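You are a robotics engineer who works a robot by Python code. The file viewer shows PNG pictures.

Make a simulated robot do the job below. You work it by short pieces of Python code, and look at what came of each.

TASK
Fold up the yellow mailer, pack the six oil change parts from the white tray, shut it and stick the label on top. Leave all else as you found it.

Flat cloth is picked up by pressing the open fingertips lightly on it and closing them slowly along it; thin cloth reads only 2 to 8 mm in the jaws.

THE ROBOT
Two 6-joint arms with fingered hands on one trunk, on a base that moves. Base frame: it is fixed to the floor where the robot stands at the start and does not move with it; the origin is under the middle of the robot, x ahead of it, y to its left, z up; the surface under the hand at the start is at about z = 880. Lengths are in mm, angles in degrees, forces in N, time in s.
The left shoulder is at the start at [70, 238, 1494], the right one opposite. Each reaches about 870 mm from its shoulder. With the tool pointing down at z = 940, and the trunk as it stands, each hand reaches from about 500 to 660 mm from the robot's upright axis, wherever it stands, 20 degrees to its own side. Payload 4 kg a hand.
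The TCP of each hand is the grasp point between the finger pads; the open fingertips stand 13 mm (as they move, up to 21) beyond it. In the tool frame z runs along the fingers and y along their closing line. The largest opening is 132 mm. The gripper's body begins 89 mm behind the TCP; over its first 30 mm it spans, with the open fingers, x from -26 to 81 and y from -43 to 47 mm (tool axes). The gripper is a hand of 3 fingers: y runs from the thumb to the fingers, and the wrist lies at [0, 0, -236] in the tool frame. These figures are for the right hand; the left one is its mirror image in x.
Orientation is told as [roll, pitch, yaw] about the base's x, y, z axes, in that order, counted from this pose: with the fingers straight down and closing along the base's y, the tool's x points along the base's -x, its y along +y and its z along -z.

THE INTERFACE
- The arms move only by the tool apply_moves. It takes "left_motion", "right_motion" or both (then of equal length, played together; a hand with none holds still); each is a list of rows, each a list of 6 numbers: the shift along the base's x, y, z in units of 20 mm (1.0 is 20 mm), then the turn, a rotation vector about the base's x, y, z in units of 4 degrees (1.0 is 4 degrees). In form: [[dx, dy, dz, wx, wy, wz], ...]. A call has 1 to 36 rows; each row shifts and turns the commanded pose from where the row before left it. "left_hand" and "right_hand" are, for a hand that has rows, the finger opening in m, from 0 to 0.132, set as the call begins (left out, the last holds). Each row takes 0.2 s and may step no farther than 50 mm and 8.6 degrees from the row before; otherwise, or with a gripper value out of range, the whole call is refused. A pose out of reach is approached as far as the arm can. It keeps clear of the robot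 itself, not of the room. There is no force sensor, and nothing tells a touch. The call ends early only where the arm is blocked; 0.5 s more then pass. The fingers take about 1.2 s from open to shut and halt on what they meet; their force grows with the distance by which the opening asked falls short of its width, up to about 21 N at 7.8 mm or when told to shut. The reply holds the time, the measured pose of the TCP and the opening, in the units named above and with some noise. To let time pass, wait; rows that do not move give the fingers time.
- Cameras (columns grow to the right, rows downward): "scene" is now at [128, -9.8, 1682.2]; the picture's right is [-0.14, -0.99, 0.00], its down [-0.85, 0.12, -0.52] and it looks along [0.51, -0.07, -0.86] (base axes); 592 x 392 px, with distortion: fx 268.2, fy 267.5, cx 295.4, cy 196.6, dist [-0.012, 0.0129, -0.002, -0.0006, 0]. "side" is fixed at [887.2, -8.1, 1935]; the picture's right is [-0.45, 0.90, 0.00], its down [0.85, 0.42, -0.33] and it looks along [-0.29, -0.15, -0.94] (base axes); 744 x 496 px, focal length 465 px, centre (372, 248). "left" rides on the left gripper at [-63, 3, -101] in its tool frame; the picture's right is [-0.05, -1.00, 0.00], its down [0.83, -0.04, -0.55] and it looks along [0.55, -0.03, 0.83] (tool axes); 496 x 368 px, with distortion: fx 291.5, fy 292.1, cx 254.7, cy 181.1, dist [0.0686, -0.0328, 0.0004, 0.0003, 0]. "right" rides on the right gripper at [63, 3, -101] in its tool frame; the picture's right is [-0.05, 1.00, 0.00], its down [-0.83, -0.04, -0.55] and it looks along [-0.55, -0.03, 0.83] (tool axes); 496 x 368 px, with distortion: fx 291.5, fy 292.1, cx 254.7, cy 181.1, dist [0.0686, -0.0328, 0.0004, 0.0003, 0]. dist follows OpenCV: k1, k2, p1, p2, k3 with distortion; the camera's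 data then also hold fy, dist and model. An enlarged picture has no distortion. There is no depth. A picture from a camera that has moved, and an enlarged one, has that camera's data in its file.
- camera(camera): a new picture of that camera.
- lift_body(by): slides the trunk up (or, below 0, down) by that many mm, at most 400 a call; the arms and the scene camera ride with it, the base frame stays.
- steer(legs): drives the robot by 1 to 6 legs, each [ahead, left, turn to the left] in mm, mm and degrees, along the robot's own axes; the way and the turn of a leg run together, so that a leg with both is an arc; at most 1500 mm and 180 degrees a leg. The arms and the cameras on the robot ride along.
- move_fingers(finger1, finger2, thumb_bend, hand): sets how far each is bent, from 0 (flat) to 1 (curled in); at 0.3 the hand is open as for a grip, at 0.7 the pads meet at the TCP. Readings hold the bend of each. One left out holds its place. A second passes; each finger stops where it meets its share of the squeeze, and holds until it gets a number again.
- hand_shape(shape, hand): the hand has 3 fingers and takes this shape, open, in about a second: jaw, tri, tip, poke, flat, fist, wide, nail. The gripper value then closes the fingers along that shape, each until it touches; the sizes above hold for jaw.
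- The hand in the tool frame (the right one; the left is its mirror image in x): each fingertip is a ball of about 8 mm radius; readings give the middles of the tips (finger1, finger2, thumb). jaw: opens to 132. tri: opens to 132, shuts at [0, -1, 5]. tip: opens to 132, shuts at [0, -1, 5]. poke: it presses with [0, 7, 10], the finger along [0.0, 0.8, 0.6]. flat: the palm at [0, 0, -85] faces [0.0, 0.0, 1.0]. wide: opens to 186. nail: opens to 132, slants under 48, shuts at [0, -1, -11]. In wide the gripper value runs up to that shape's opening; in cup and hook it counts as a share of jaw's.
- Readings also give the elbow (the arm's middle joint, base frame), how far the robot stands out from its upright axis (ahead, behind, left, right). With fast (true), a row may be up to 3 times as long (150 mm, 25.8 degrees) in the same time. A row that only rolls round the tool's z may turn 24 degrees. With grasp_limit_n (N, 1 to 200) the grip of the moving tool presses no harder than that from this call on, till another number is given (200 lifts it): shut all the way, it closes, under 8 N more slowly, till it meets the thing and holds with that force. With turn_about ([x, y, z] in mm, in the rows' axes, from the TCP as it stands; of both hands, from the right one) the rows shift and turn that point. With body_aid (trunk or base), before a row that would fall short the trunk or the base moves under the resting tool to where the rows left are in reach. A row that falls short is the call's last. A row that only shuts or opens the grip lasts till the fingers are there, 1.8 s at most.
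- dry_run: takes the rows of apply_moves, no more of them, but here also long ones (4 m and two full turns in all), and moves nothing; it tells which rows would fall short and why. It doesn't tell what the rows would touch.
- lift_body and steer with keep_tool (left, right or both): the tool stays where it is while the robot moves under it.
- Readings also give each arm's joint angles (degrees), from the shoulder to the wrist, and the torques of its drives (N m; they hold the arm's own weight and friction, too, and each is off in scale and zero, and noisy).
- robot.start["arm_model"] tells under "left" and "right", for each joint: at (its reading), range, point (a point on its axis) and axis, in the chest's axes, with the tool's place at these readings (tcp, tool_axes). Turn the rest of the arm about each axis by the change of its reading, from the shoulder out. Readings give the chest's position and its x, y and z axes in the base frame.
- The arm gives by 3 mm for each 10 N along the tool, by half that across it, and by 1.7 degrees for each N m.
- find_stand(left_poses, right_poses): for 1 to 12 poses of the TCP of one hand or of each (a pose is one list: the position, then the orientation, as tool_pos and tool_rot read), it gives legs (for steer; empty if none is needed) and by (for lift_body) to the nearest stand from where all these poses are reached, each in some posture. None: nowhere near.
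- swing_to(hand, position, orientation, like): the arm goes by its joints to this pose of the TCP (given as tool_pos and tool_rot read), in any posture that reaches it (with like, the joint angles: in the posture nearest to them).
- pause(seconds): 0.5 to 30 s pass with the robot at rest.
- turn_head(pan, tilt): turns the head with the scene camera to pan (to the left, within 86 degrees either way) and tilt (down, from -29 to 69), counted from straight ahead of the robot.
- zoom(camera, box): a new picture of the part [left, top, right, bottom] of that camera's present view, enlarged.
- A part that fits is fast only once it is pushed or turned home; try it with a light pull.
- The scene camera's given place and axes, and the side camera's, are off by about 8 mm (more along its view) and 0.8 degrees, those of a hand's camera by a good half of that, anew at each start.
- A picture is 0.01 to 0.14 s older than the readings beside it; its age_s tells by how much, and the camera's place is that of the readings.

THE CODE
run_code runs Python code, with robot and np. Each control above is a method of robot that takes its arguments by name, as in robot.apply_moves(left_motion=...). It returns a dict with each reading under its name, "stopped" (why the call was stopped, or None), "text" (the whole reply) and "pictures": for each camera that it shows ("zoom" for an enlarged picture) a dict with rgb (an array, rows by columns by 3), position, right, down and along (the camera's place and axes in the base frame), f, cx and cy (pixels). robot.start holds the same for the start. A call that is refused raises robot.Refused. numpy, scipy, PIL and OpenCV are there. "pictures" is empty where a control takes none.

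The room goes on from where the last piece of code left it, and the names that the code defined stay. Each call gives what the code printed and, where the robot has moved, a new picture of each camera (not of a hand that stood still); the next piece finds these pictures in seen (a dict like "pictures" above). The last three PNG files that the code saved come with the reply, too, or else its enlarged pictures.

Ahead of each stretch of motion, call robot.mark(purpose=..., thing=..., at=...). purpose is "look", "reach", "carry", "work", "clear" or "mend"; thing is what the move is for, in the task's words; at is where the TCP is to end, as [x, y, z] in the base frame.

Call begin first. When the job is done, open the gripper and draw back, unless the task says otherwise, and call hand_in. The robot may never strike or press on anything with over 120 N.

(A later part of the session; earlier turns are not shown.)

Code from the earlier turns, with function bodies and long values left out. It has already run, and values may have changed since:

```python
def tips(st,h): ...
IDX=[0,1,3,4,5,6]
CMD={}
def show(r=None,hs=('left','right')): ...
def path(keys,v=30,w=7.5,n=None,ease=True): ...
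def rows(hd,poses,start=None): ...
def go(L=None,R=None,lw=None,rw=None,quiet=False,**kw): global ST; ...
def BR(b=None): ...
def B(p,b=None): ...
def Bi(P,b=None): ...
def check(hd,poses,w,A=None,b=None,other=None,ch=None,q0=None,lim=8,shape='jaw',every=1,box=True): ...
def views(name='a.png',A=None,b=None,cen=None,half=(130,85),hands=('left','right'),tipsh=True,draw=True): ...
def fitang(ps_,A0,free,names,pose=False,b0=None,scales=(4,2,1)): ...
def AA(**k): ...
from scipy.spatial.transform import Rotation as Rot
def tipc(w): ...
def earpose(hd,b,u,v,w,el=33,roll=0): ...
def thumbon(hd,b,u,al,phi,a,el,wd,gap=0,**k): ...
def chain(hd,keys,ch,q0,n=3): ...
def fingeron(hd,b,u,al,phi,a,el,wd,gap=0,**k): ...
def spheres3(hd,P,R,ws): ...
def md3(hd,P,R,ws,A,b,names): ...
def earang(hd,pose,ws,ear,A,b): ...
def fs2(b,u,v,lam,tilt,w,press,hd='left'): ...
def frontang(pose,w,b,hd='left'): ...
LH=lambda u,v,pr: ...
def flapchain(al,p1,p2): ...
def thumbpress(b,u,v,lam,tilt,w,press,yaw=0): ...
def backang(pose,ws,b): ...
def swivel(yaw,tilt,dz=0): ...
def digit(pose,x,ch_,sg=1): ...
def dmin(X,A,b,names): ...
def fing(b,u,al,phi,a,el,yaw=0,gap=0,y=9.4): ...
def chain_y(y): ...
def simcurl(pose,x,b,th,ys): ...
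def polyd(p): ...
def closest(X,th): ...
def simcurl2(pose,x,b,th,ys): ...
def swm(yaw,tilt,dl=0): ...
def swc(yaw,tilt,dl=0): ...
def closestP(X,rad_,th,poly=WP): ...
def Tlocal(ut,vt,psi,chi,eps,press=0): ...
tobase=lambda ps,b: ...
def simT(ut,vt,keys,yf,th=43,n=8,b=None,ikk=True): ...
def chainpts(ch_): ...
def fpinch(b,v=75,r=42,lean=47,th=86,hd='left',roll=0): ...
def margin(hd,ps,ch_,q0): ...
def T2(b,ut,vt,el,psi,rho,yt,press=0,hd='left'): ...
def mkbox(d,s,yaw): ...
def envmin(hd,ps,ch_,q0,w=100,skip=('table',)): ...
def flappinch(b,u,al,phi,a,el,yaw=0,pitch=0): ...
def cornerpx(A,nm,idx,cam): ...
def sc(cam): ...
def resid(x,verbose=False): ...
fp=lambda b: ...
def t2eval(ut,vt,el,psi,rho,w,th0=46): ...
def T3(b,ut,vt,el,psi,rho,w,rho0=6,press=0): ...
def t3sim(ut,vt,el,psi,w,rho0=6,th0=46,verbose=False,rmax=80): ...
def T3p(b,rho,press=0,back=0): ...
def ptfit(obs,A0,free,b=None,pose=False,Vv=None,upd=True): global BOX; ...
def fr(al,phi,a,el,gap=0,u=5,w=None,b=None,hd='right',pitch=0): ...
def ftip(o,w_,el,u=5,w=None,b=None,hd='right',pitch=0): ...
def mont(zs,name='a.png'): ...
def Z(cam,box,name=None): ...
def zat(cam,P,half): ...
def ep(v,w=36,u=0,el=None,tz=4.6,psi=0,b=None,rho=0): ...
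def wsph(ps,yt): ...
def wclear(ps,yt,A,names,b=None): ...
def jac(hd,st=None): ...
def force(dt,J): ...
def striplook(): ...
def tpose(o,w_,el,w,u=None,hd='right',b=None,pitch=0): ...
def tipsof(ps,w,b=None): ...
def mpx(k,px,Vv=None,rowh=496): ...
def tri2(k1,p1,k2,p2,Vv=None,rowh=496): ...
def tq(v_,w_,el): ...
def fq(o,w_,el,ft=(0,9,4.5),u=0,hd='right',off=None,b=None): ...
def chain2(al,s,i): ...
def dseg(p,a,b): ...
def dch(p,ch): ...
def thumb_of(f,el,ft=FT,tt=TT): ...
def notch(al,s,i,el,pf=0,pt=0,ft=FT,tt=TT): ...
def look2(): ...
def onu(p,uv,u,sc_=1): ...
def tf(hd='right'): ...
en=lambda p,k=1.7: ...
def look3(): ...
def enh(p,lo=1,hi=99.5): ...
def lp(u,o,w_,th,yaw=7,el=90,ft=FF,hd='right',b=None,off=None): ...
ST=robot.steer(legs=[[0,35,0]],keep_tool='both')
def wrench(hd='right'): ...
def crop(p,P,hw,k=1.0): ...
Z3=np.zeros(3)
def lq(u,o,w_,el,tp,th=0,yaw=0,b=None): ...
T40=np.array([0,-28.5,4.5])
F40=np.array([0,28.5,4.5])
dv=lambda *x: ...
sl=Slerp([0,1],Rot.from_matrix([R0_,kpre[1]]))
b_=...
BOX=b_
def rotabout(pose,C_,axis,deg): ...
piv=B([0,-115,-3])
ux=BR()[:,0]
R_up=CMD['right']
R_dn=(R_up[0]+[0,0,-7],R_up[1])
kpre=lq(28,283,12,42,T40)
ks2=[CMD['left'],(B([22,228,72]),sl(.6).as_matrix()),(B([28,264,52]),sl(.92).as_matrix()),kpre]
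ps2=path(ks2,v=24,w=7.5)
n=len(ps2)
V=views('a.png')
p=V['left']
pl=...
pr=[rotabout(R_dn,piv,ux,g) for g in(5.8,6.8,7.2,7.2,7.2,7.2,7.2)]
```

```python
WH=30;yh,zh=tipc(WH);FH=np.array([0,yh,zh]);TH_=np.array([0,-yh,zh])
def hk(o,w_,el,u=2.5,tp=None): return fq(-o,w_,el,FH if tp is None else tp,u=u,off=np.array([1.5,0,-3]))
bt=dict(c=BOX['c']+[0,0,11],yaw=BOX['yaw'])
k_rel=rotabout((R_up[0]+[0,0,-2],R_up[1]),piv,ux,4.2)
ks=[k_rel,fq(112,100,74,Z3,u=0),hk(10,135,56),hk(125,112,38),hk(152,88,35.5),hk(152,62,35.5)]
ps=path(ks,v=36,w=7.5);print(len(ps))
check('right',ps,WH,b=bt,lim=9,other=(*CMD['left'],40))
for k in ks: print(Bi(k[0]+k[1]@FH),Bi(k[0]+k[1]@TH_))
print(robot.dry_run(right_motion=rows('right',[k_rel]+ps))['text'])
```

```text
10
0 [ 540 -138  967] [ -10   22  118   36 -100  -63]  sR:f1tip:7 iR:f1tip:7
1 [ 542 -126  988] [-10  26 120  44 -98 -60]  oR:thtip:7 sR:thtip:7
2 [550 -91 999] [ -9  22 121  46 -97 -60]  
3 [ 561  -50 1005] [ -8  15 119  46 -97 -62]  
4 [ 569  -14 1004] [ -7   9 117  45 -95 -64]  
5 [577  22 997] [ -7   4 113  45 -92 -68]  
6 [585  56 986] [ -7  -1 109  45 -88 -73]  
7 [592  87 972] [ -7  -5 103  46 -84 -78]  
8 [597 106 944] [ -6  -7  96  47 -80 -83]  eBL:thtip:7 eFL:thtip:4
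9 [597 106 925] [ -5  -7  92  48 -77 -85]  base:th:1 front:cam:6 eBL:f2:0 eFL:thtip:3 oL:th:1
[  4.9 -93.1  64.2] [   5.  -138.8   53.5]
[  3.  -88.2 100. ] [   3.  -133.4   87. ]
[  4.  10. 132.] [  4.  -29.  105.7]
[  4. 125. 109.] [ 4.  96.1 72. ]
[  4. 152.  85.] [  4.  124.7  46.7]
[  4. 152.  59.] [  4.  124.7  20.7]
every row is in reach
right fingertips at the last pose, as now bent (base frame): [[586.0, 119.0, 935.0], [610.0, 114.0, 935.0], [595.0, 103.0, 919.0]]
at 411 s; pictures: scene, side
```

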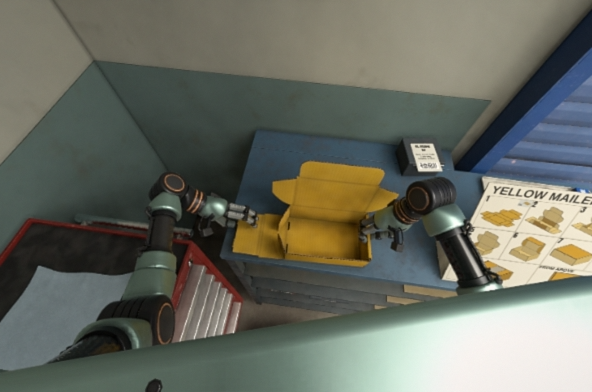

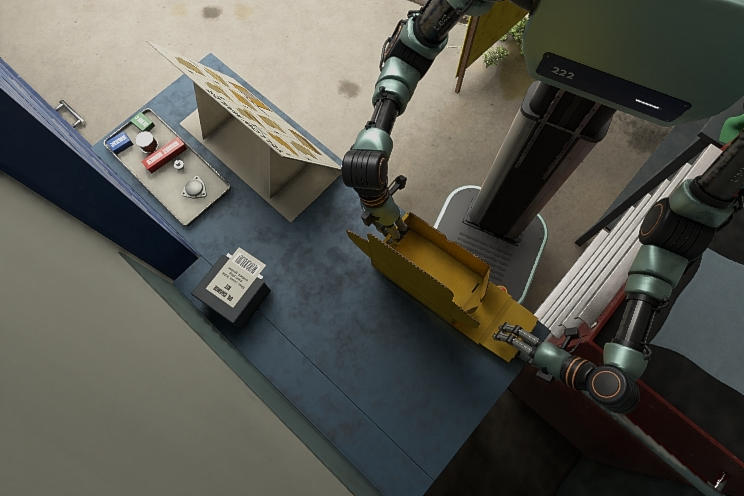

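```python
sh=BR()@np.array([0,-20.,0])
kA=rotabout((R_up[0]+[0,0,-3.5],R_up[1]),piv,ux,5.8);kB=rotabout((R_up[0]+[0,0,-1],R_up[1]),piv,ux,4.4)
L0=CMD['left']
ts=(0,0,.25,.7,1)
pr=[kA,kB]+[(kB[0]+sh*t,kB[1]) for t in ts[2:]];pl=[(L0[0]+sh*t+BR()@np.array([0,-1.5*min(1,t),0]),L0[1]) for t in ts]
robot.mark(purpose='carry',thing='yellow mailer, 20 mm along the table',at=[round(float(x)) for x in pr[-1][0]])
go(L=pl,R=pr)
BOX=dict(c=BOX['c']+sh,yaw=BOX['yaw'])
print(Bi(tips(ST,'right')),tf(),Bi(tips(ST,'left')))
WH=51;yh,zh=tipc(WH);FH=np.array([0,yh,zh]);TH_=np.array([0,-yh,zh])
bt=dict(c=BOX['c']+[0,0,11],yaw=BOX['yaw'])
k_rel=CMD['right']
ks=[k_rel,fq(112,100,74,Z3,u=0),hk(25,138,60),hk(125,122,50),hk(152,96,48),hk(151,72,48)]
ps=path(ks,v=36,w=7.5);print(len(ps))
check('right',ps+[hk(151,53,48)],WH,b=[bt]*len(ps)+[BOX],lim=9,other=(*CMD['left'],40))
for k in ks: print(Bi(k[0]+k[1]@FH),Bi(k[0]+k[1]@TH_))
print(robot.dry_run(right_motion=rows('right',ps+[hk(151,48,48)]))['text'])
```

```text
t 412.3 stopped None base [171.6, 116.7, 0.2] chest z 1431.8
left [633.8 166.1 914.2] err [-1.4  0.5 -0.3] [0.7 0.1 0.4] w 39.7 q [  16.3   -2.4   68.7   43.9  -95.5 -101.6] 
    tq [10.02, -0.48, 6.17, 0.7, -0.09, 0.06] tips [[-12.1, 28.4, 5.3], [11.6, 28.7, 4.9], [0.1, -29.1, 3.7]]
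right [ 536.6 -159.8  949.9] err [ 0.3 -0.4  3.1] [ 0.3 -0.1  0.5] w 8.1 q [-12.3  26.3 116.3  38.8 -95.5 -64. ] 
    tq [5.25, 5.3, 6.34, 0.24, 0.15, -0.01] tips [[12.2, 11.8, 4.6], [-12.4, 12.0, 4.3], [-0.1, -9.2, 2.6]]
[[  -7.  -105.1   65.4]
 [  17.6 -104.7   65.8]
 [   5.5 -125.8   62.4]] [ 0.7  3.6 -2.9] [[ 14.7 198.7  48.7]
 [ 38.4 198.9  49.1]
 [ 26.4 238.9   7.5]]
10
0 [ 536 -158  967] [-12  28 118  42 -96 -61]  
1 [ 537 -146  987] [-12  31 120  47 -95 -58]  
2 [ 544 -115  998] [-10  26 121  47 -97 -58]  sR:thtip:8 iR:thtip:8
3 [ 555  -75 1004] [ -8  18 121  44 -99 -60]  
4 [ 563  -39 1004] [ -7  11 119  41 -99 -63]  
5 [ 571   -5 1000] [ -6   4 117  37 -99 -66]  
6 [579  29 991] [ -6  -3 114  34 -97 -70]  
7 [586  58 978] [ -6  -7 110  32 -93 -73]  
8 [590  75 950] [ -6  -9 104  32 -88 -77]  
9 [589  74 932] [ -6  -8 101  33 -85 -78]  base:thtip:4 eBL:f2tip:4
10 [589  74 913] [ -6  -8  97  33 -83 -80]  table:thtip:-1 base:thtip:-4 eBL:f2:2 oL:thtip:5
[  4.9 -83.1  67.4] [   5.  -149.2   51.7]
[  3.  -78.  102.6] [   3.  -143.4   83.8]
[  4.  25. 135.] [  4.  -33.9 101. ]
[  4. 125. 119.] [ 4.  72.9 75.3]
[  4. 152.  93.] [  4.  101.5  47.5]
[  4. 151.  69.] [  4.  100.5  23.5]
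every row is in reach
right fingertips at the last pose, as now bent (base frame): [[579.0, 89.0, 916.0], [603.0, 84.0, 916.0], [587.0, 70.0, 903.0]]
at 412 s; pictures: scene, right, left, side
```

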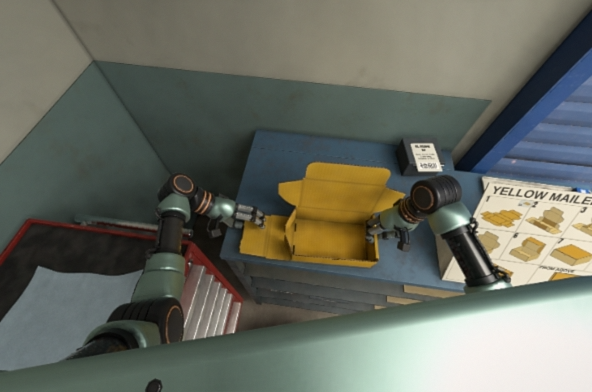

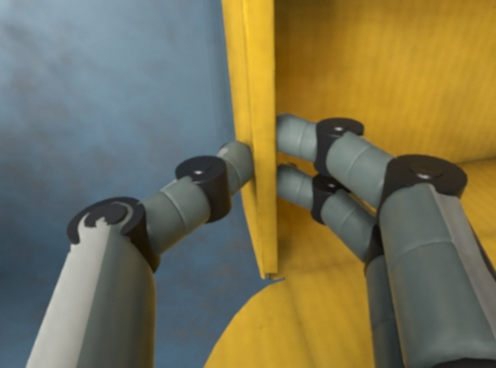

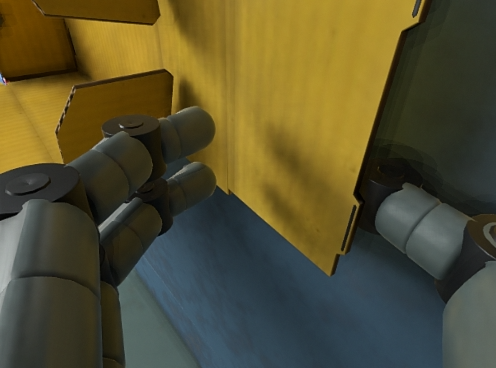

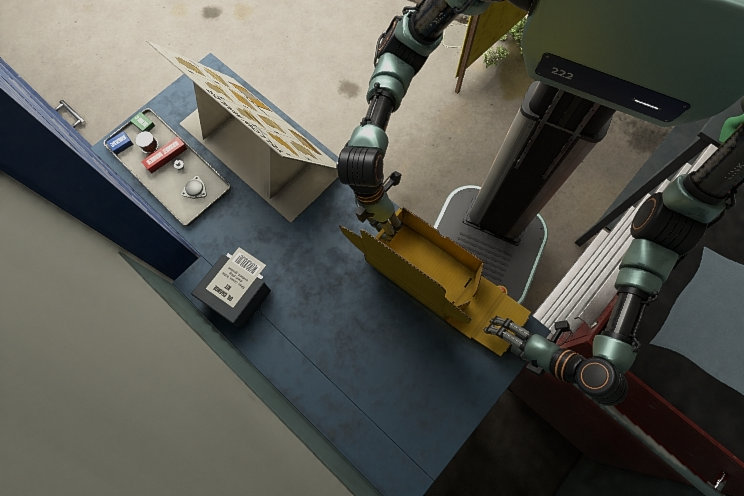

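```python
ks=[k_rel,fq(112,102,74,Z3,u=0),hk(25,141,60),hk(125,124,50),hk(152,98,48)]
ps=[k_rel,k_rel]+path(ks,v=38,w=7.5)
robot.mark(purpose='reach',thing='yellow mailer: left ears',at=[round(float(x)) for x in ps[-1][0]])
go(R=ps,rw=WH)
print(Bi(tips(ST,'right')),Bi(tips(ST,'left')))
V=views('a.png',b=bt,cen=B([0,120,40]),half=(70,46))
```

```text
t 416.5 stopped None base [171.6, 116.7, 0.2] chest z 1430.8
right [590.4  75.4 963. ] err [ 0.7 -0.   4.5] [-0.1  0.   0.5] w 50.7 q [ -6.2  -9.5 106.2  31.5 -90.6 -76. ] 
    tq [7.41, -2.91, 6.75, 0.59, 0.11, 0.02] tips [[12.6, 32.9, 4.7], [-11.8, 33.4, 5.2], [-0.7, -34.1, 3.7]]
[[ -8.2 151.3  98.7]
 [ 16.2 152.2  98.6]
 [  5.6 100.9  54.7]] [[ 14.6 199.2  48.6]
 [ 38.3 199.4  49. ]
 [ 26.3 239.4   7.4]]
at 417 s; pictures: scene, right, side, a.png
```

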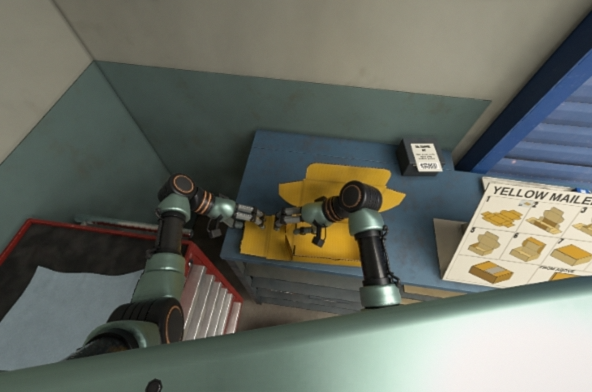

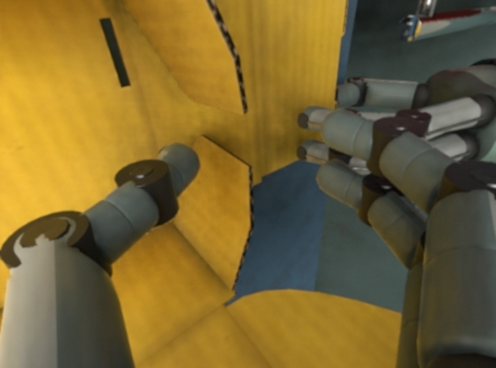

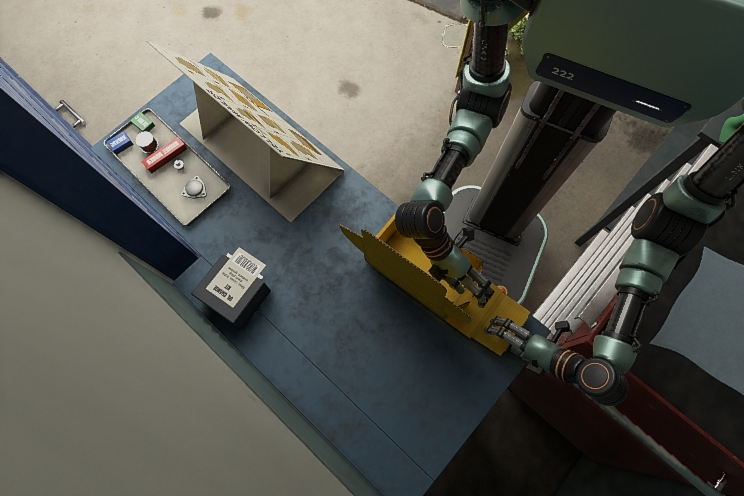

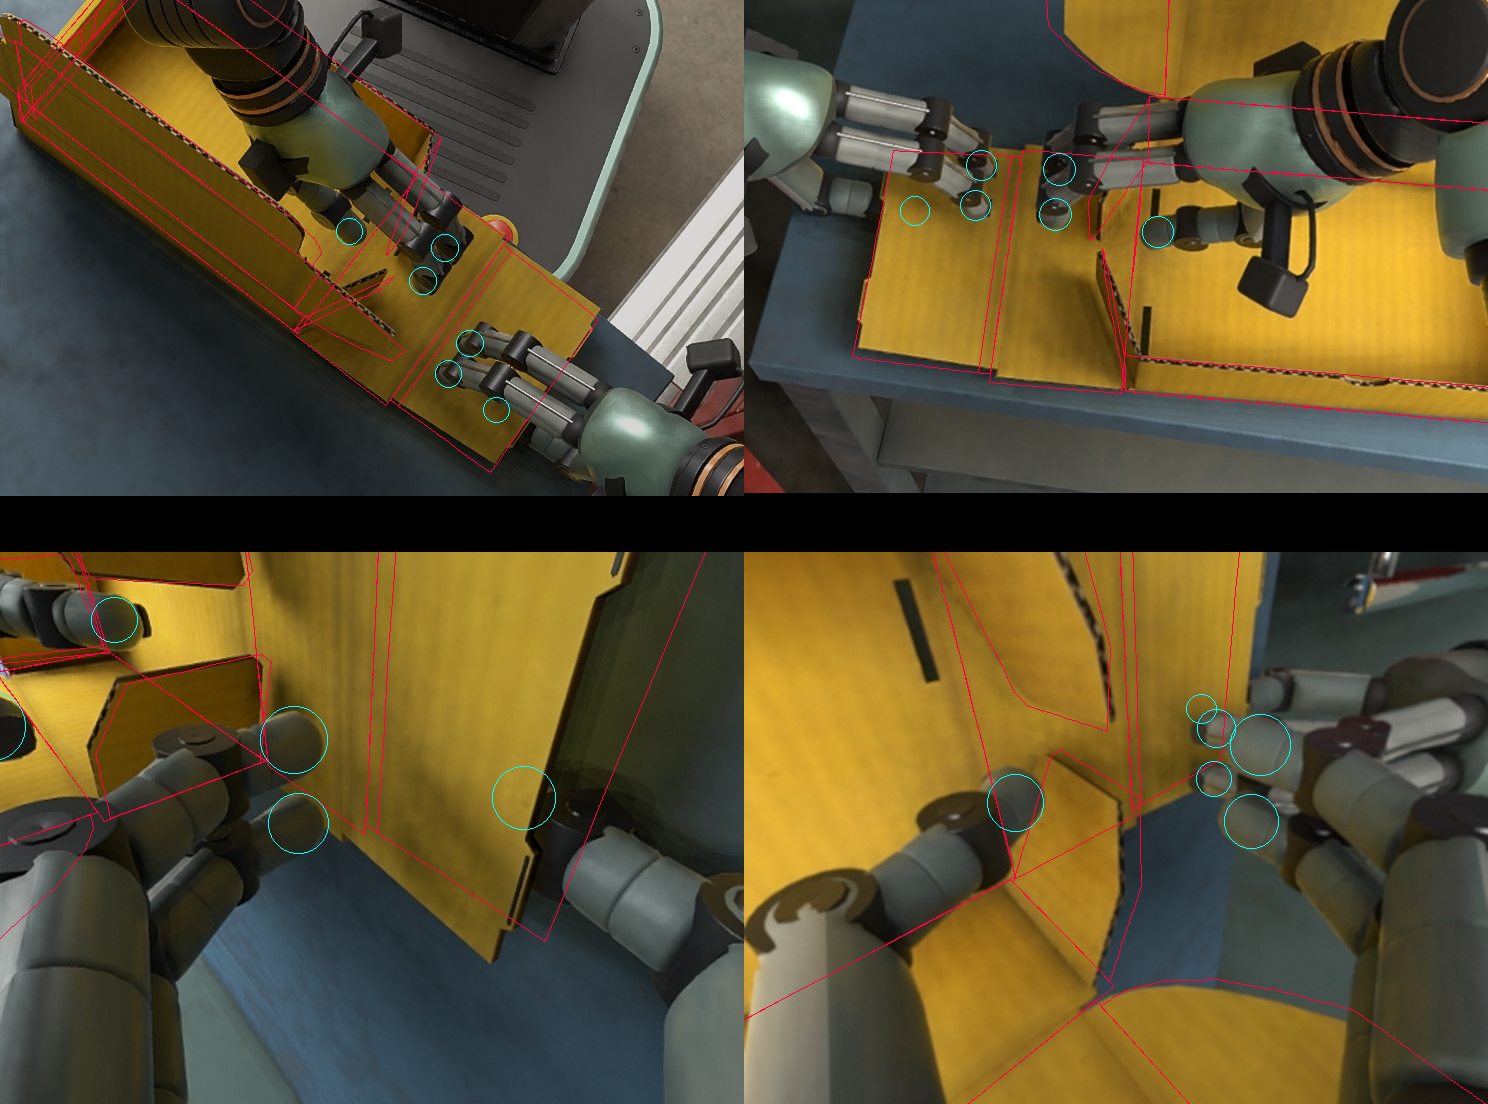

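```python
ks=[CMD['right'],hk(151,70,48,u=1),hk(151,45,48,u=1)]
ps=path(ks,v=14)
robot.mark(purpose='work',thing='yellow mailer: hold the floor, fold the left ears in',at=[round(float(x)) for x in ps[-1][0]])
free=np.array([ST['right_joint torques'][i] for i in IDX])
go(R=ps)
print(Bi(tips(ST,'right')),tf(),ST['right_bend'])
ST=robot.move_fingers(finger1=0.74,finger2=0.74,hand='right');show(hs=['right'])
print(Bi(tips(ST,'right')),tf(),ST['right_bend'])
V=views('a.png',A=AA(eFL=90,eBL=90,oL=9),cen=B([0,120,40]),half=(70,46))
```

```text
t 418.0 stopped None base [171.6, 116.6, 0.2] chest z 1430.5
right [588.2  71.4 912.9] err [ 0.2 -3.4  7.4] [-0.4 -0.1  0.4] w 47.7 q [ -6.6  -7.5  97.9  33.6 -83.  -80.5] 
    tq [3.06, -2.24, 3.5, -0.16, -0.07, 0.05] tips [[12.6, 32.9, 4.7], [-11.8, 33.4, 5.2], [-0.3, -28.0, 3.2]]
[[ -9.4 147.   48.4]
 [ 15.  147.9  48.4]
 [  4.  100.6   9.1]] [ 2.5 -1.6  8.5] [0.55, 0.55, 0.57]
t 419.3 stopped None base [171.6, 116.7, 0.2] chest z 1430.4
right [588.3  71.9 913.3] err [ 0.3 -2.9  7.8] [-0.4 -0.1  0.4] w 18.0 q [ -6.6  -7.6  98.   33.4 -83.1 -80.4] 
    tq [3.07, -2.5, 2.83, -0.29, 0.05, -0.01] tips [[11.9, 2.1, 1.4], [-11.8, 1.7, 1.3], [-0.3, -28.1, 3.0]]
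[[ -8.5 122.3  30.8]
 [ 15.2 122.1  30.7]
 [  4.  100.9   9.6]] [ 1.3 -3.4 11. ] [0.73, 0.73, 0.56]
at 419 s; pictures: scene, right, side, a.png
```

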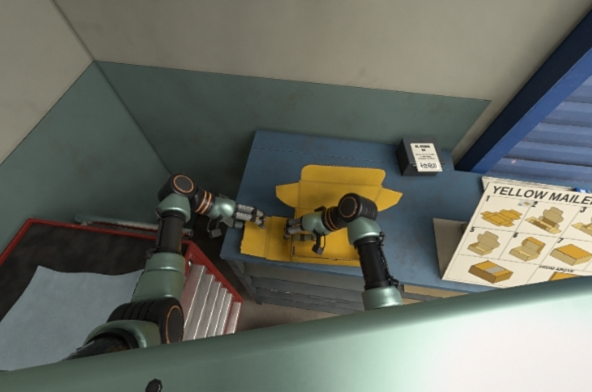

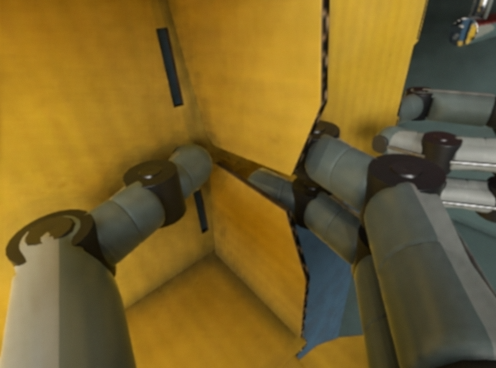

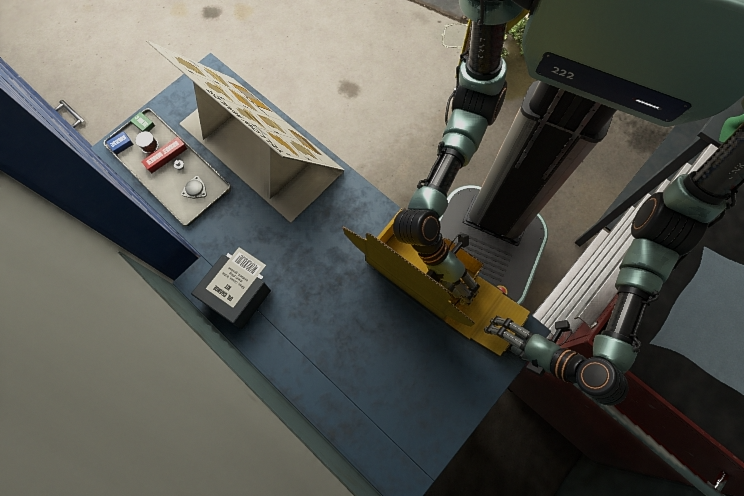

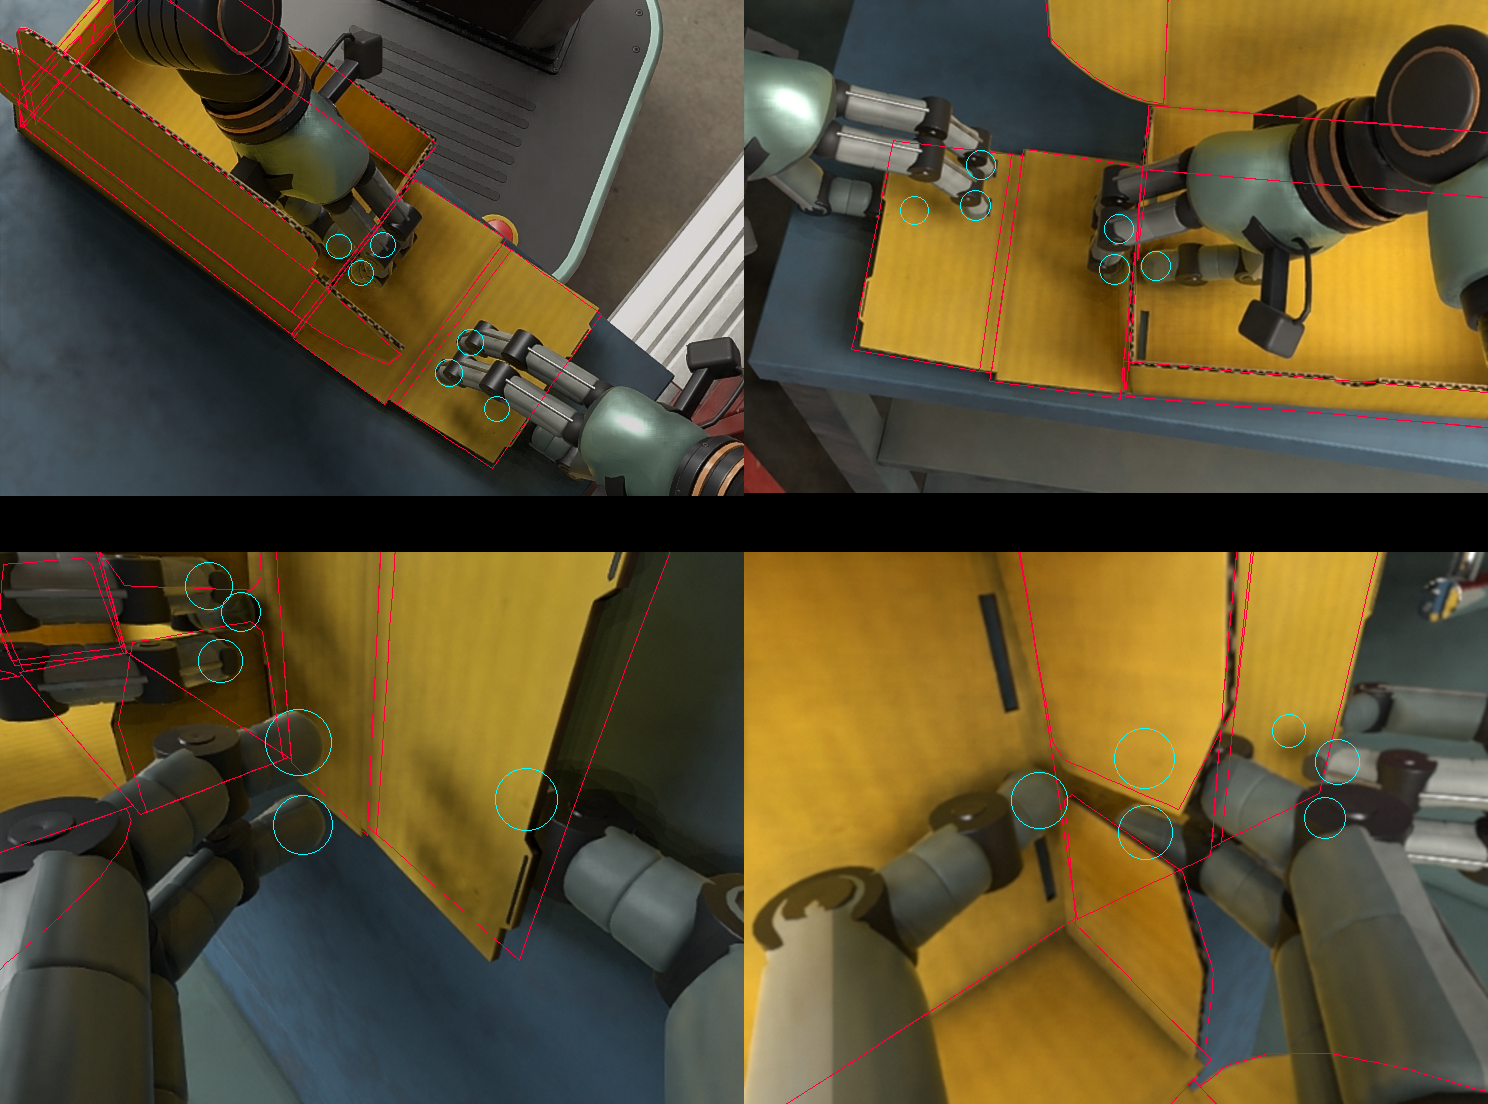

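```python
def onflap(al,s,i,a,gap=0):
    ch=chain2(al,s,i);d=(ch[3]-ch[2])/67.7;n=np.array([d[1],-d[0]]);return ch[2]+d*a+n*(9.5+gap)
ks=[CMD['left']];As=[]
for al,el,a in((15,39,47),(26,35,45),(37,31,43),(48,28,41)):
    t=onflap(al,.45*al,.4*al,a);print(al,t);ks.append(lq(28,t[0],t[1],el,T40))
ps=path(ks,v=13,w=4)
check('left',ps,40,box=False,other=(*CMD['right'],20),lim=10)
robot.mark(purpose='work',thing='yellow mailer: left side wall, fold up',at=[round(float(x)) for x in ps[-1][0]])
go(L=ps)
print(Bi(tips(ST,'left')))
V=views('a.png',A=AA(eFL=90,eBL=90,oL=48,sL=22,iL=19),cen=B([0,120,50]),half=(70,46))
```

```text
15 [233.   32.9]
26 [218.5  60.7]
37 [197.8  82.7]
48 [172.9  97.7]
0 [635 165 921] [  18   -2   67   46  -96 -102]  table:thtip:9
1 [635 164 934] [  17   -2   69   47  -97 -101]  
2 [634 161 946] [  17   -2   70   49  -99 -100]  
3 [633 156 958] [  17   -2   72   51 -100  -98]  
4 [632 150 969] [  17   -2   73   52 -101  -97]  
5 [630 143 980] [  17   -3   74   54 -101  -96]  
6 [628 134 990] [  16   -3   75   55 -102  -95]  
7 [626 125 998] [  16   -4   76   56 -102  -94]  
8 [ 623  115 1005] [  16   -5   77   56 -102  -93]  
9 [ 622  109 1008] [  16   -6   77   56 -102  -93]  
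t 422.0 stopped None base [171.6, 116.7, 0.2] chest z 1430.4
left [ 620.6  111.  1009.4] err [-1.5  2.2  1.6] [0.6 0.3 0.3] w 38.7 q [  14.5   -5.8   79.6   56.  -102.7  -91.8] 
    tq [9.6, -1.62, 5.96, 1.02, -0.01, 0.01] tips [[-12.1, 28.4, 5.3], [11.6, 28.7, 4.9], [0.1, -29.1, 3.7]]
[[ 14.3 147.  149.1]
 [ 38.  147.3 149.4]
 [ 25.9 175.9  99.3]]
at 422 s; pictures: scene, left, side, a.png
```

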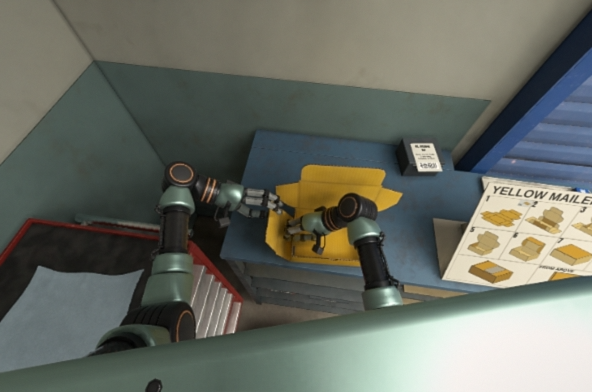

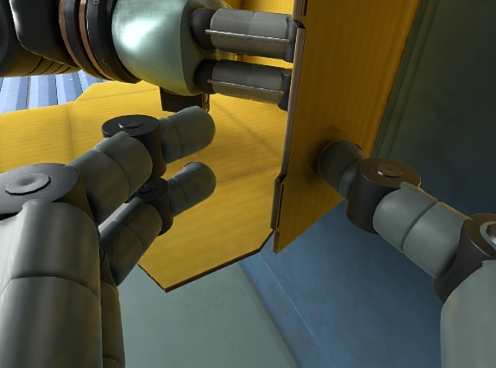

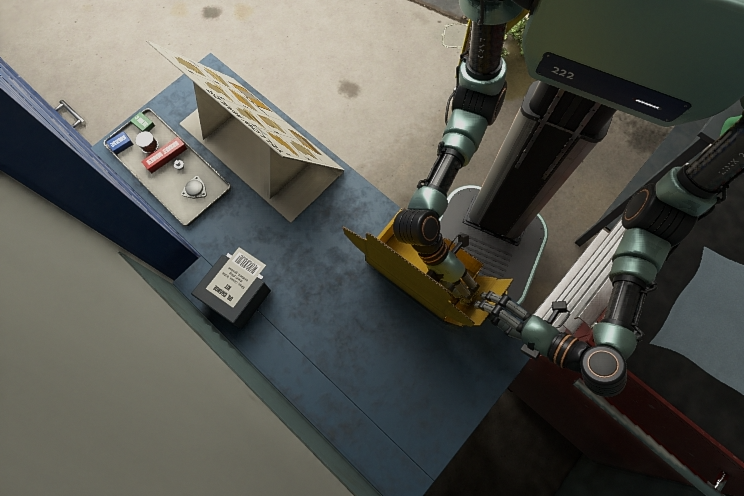

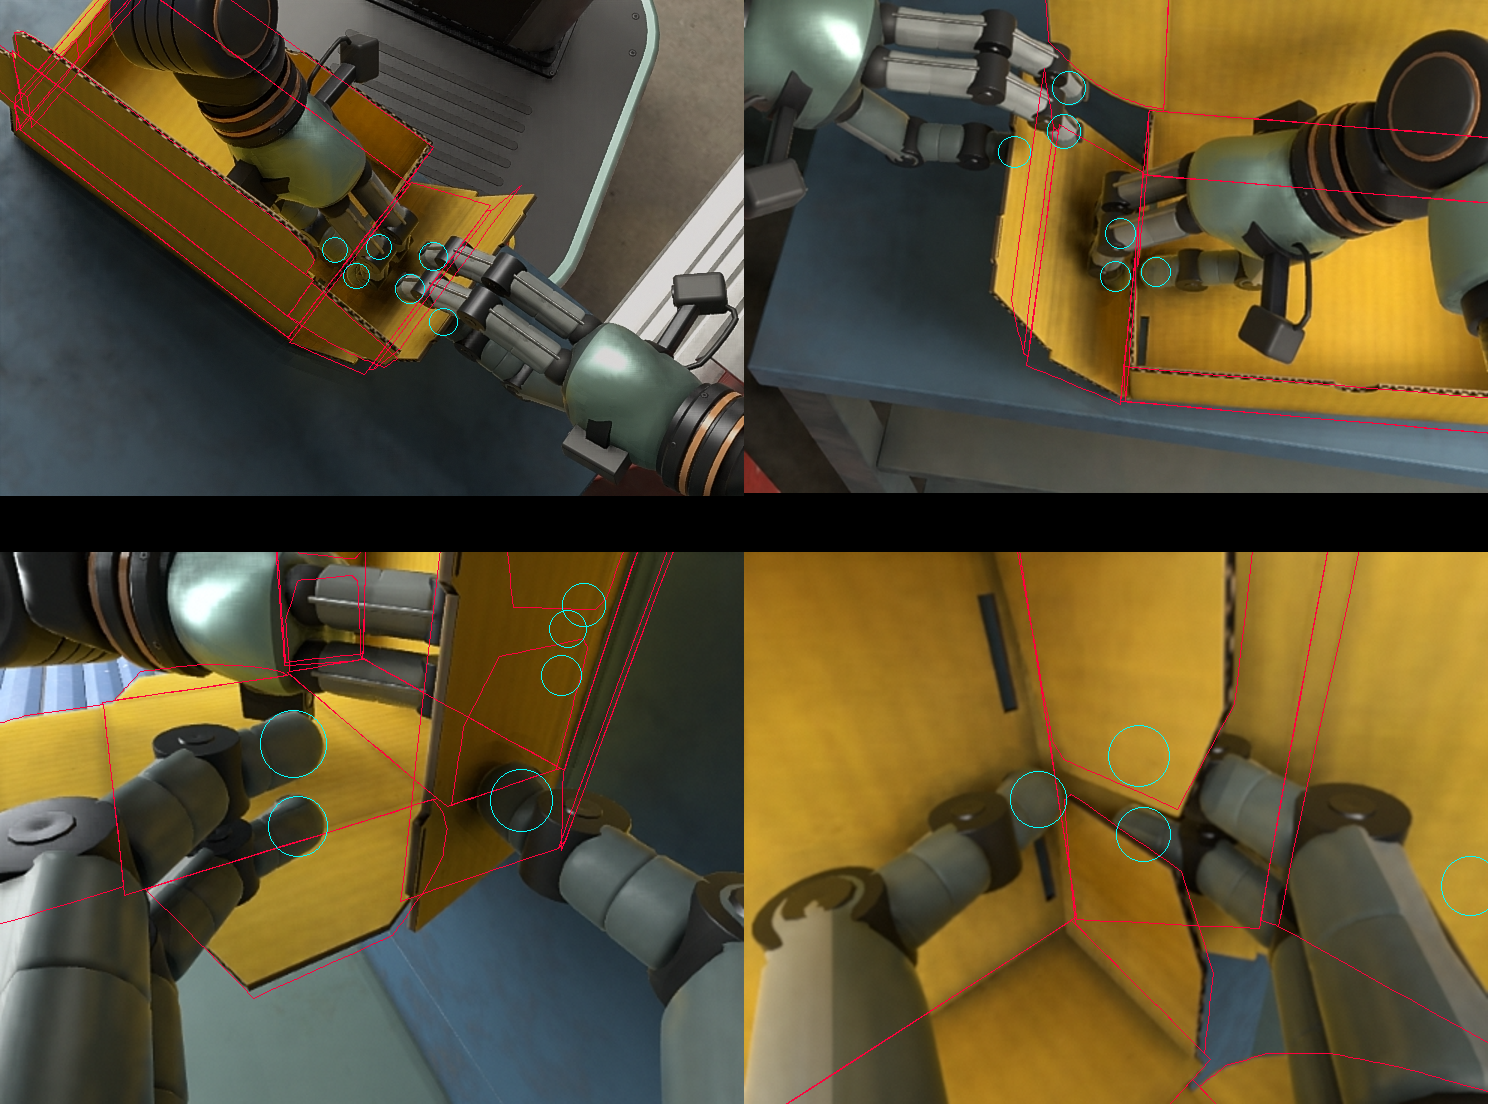

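```python
ks=[CMD['left'],lq(28,205,86,29,T40),lq(28,243,68,32,T40),lq(28,248,100,35,F40),lq(28,243,76,35,F40)]
ps=path(ks,v=20,w=5)
check('left',ps,40,A=AA(eFL=85,eBL=85,oL=36,sL=5,iL=5),other=(*CMD['right'],20),lim=8)
```

```text
0 [ 624  118 1005] [  16   -5   77   57 -102  -94]  iL:th:-8
1 [628 136 997] [  17   -2   75   59 -102  -95]  iL:th:-7
2 [632 153 989] [  17    0   73   59 -102  -96]  iL:thtip:-2
3 [636 171 980] [  18    2   71   59 -101  -98]  
4 [641 191 972] [  19    4   69   59 -101  -99]  
5 [645 210 965] [  20    5   67   59 -101 -101]  
6 [645 210 949] [  21    5   64   58 -100 -103]  
7 [645 206 938] [  21    5   62   57  -98 -105]
at 422 s; pictures: none, as the robot has not moved
```

```python
robot.mark(purpose='reach',thing='yellow mailer: left side flap, fingertips to its outer side',at=[round(float(x)) for x in ps[-1][0]])
go(L=ps)
print(Bi(tips(ST,'left')))
V=views('a.png',A=AA(eFL=90,eBL=90,oL=36,sL=5,iL=5),cen=B([0,140,50]),half=(70,46))
```

```text
t 424.1 stopped None base [171.6, 116.7, 0.2] chest z 1430.4
left [643.9 203.5 939. ] err [-0.6 -2.3  1. ] [0.7 0.3 0.2] w 38.1 q [  19.6    4.4   64.2   56.8  -98.7 -103.6] 
    tq [11.13, 1.86, 5.33, 0.56, -0.09, 0.12] tips [[-12.1, 28.4, 5.3], [11.6, 28.7, 4.9], [0.2, -29.2, 5.2]]
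[[ 16.1 239.7  76.3]
 [ 39.8 240.   76.6]
 [ 27.9 273.4  29.4]]
at 424 s; pictures: scene, left, side, a.png
```

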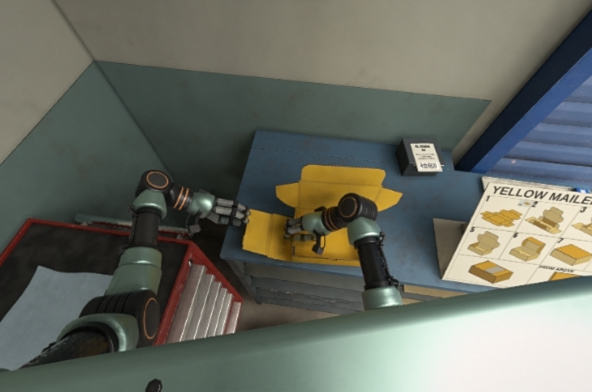

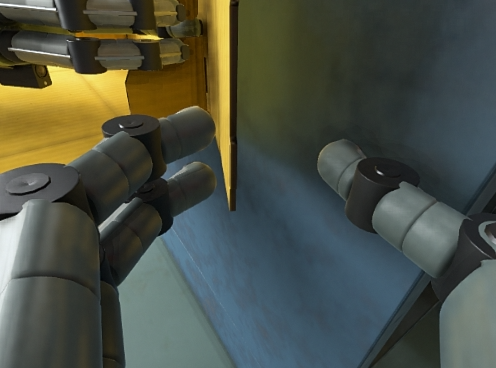

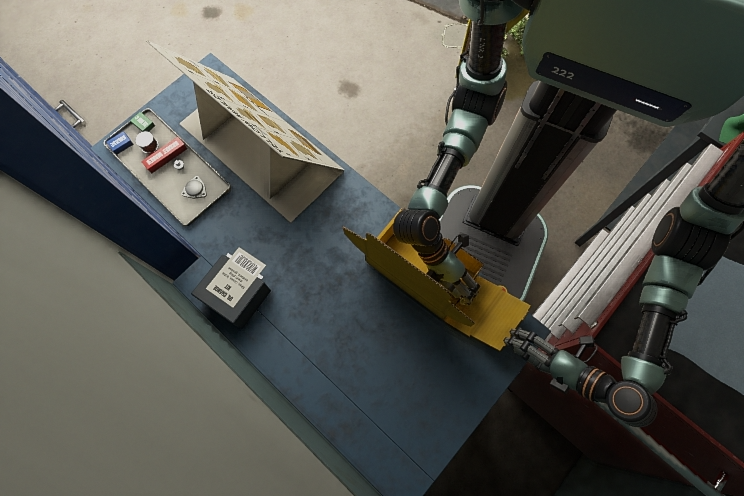

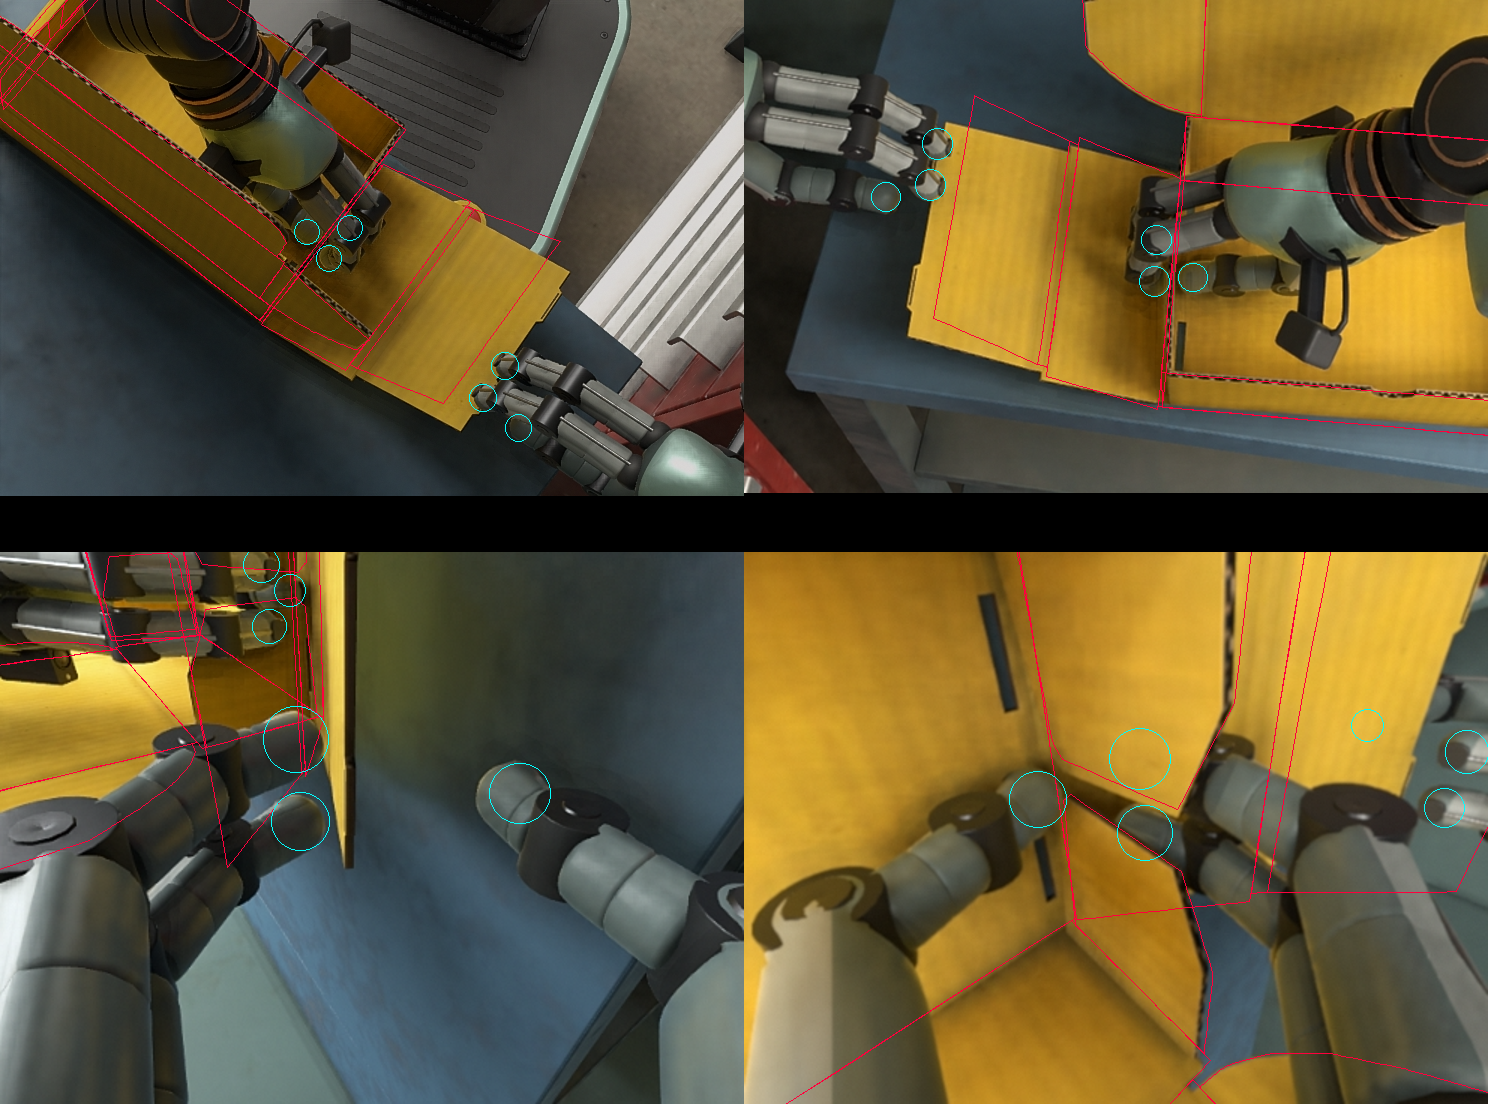

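```python
p=V['left'];e=onu(p,(349,316),61.5,1.5);print(e,np.degrees(np.arctan2(e[2]+1,e[1]-113.5)))
A_,_=fitang([V['side'],V['scene']],AA(oL=30,sL=0,iL=0),['oL','sL'],['iL','oL'],scales=(3,2,1))
```

```text
[ 61.5 241.9  61.8] 26.084006745151967
{'oL': 26.8, 'sL': -2.0}  inliers 0.77
at 424 s; pictures: none, as the robot has not moved
```

```python
F20=np.array([0,18.5,4.5])
pts=[(255,75,34),(258,57,31),(247,49,30),(*onflap(35,2,2,58,2.5),30),(*onflap(46,6,5,56,.5),30)]
print(np.round(pts,1))
ks=[CMD['left']]+[lq(28,o+1,w_-1,el,F20) for o,w_,el in pts]
ps=path(ks,v=12,w=4)
check('left',ps,20,A=AA(eFL=90,eBL=90,oL=27,sL=0,iL=0),lim=6)
```

```text
[[255.   75.   34. ]
 [258.   57.   31. ]
 [247.   49.   30. ]
 [228.5  70.1  30. ]
 [204.9  95.8  30. ]]
0 [646 211 943] [  21    5   62   59  -99 -105]  
1 [646 214 938] [  22    6   58   60  -98 -107]  chest:cam:17
2 [647 215 924] [  24    6   52   61  -97 -111]  chest:cam:7
3 [644 205 917] [  24    5   49   61  -96 -113]  chest:cam:9 iL:f1:3
4 [642 197 922] [  23    4   52   61  -96 -111]  chest:cam:15 iL:f2:-6
5 [641 190 933] [  22    4   56   61  -97 -108]  iL:f2tip:-6
6 [639 182 942] [  21    3   60   61  -98 -106]  iL:f2tip:6
7 [637 175 951] [  20    2   63   60  -98 -104]  iL:thtip:1
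8 [635 167 960] [  19    1   65   60  -99 -102]  iL:thtip:-9
9 [635 163 964] [  19    1   67   59  -99 -101]  iL:th:-10
at 424 s; pictures: none, as the robot has not moved
```

```python
ks=[CMD['left']]+[lq(u,o+1,w_-1,el,F20) for (o,w_,el),u in zip([(255,76,35),(257,58,33),(247,49,32),(*onflap(35,2,2,58,2.5),31),(*onflap(46,6,5,56,.5),30)],(33,37,33,29,28))]
ps=path(ks,v=12,w=4)
check('left',ps[:5],20,box=False,lim=6)
robot.mark(purpose='work',thing='yellow mailer: left side wall, hold it up',at=[round(float(x)) for x in ps[-1][0]])
go(L=ps,lw=20)
print(Bi(tips(ST,'left')))
V=views('a.png',A=AA(eFL=90,eBL=90,oL=46,sL=6,iL=5),cen=B([0,140,50]),half=(70,46))
```

```text
0 [648 210 944] [  21    5   62   58  -99 -105]  
1 [653 212 941] [  23    5   59   58  -98 -106]  
2 [655 212 927] [  25    5   52   59  -97 -110]  chest:cam:18
3 [650 205 918] [  25    5   50   59  -95 -111]  chest:cam:14
4 [646 198 921] [  23    4   53   59  -96 -110]  chest:cam:17
t 426.5 stopped None base [171.6, 116.7, 0.2] chest z 1430.4
left [634.3 162.8 965.2] err [-0.3 -0.2  1.3] [0.8 0.3 0.4] w 20.3 q [ 17.3   0.8  69.3  58.8 -99.7 -99.4] 
    tq [10.76, -0.12, 5.56, 0.88, -0.17, 0.0] tips [[-12.6, 18.3, 4.5], [12.2, 18.1, 4.8], [-0.3, -18.6, 4.4]]
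[[ 15.4 205.5  95.9]
 [ 40.2 205.5  95.4]
 [ 27.3 224.5  64.2]]
at 426 s; pictures: scene, left, side, a.png
```

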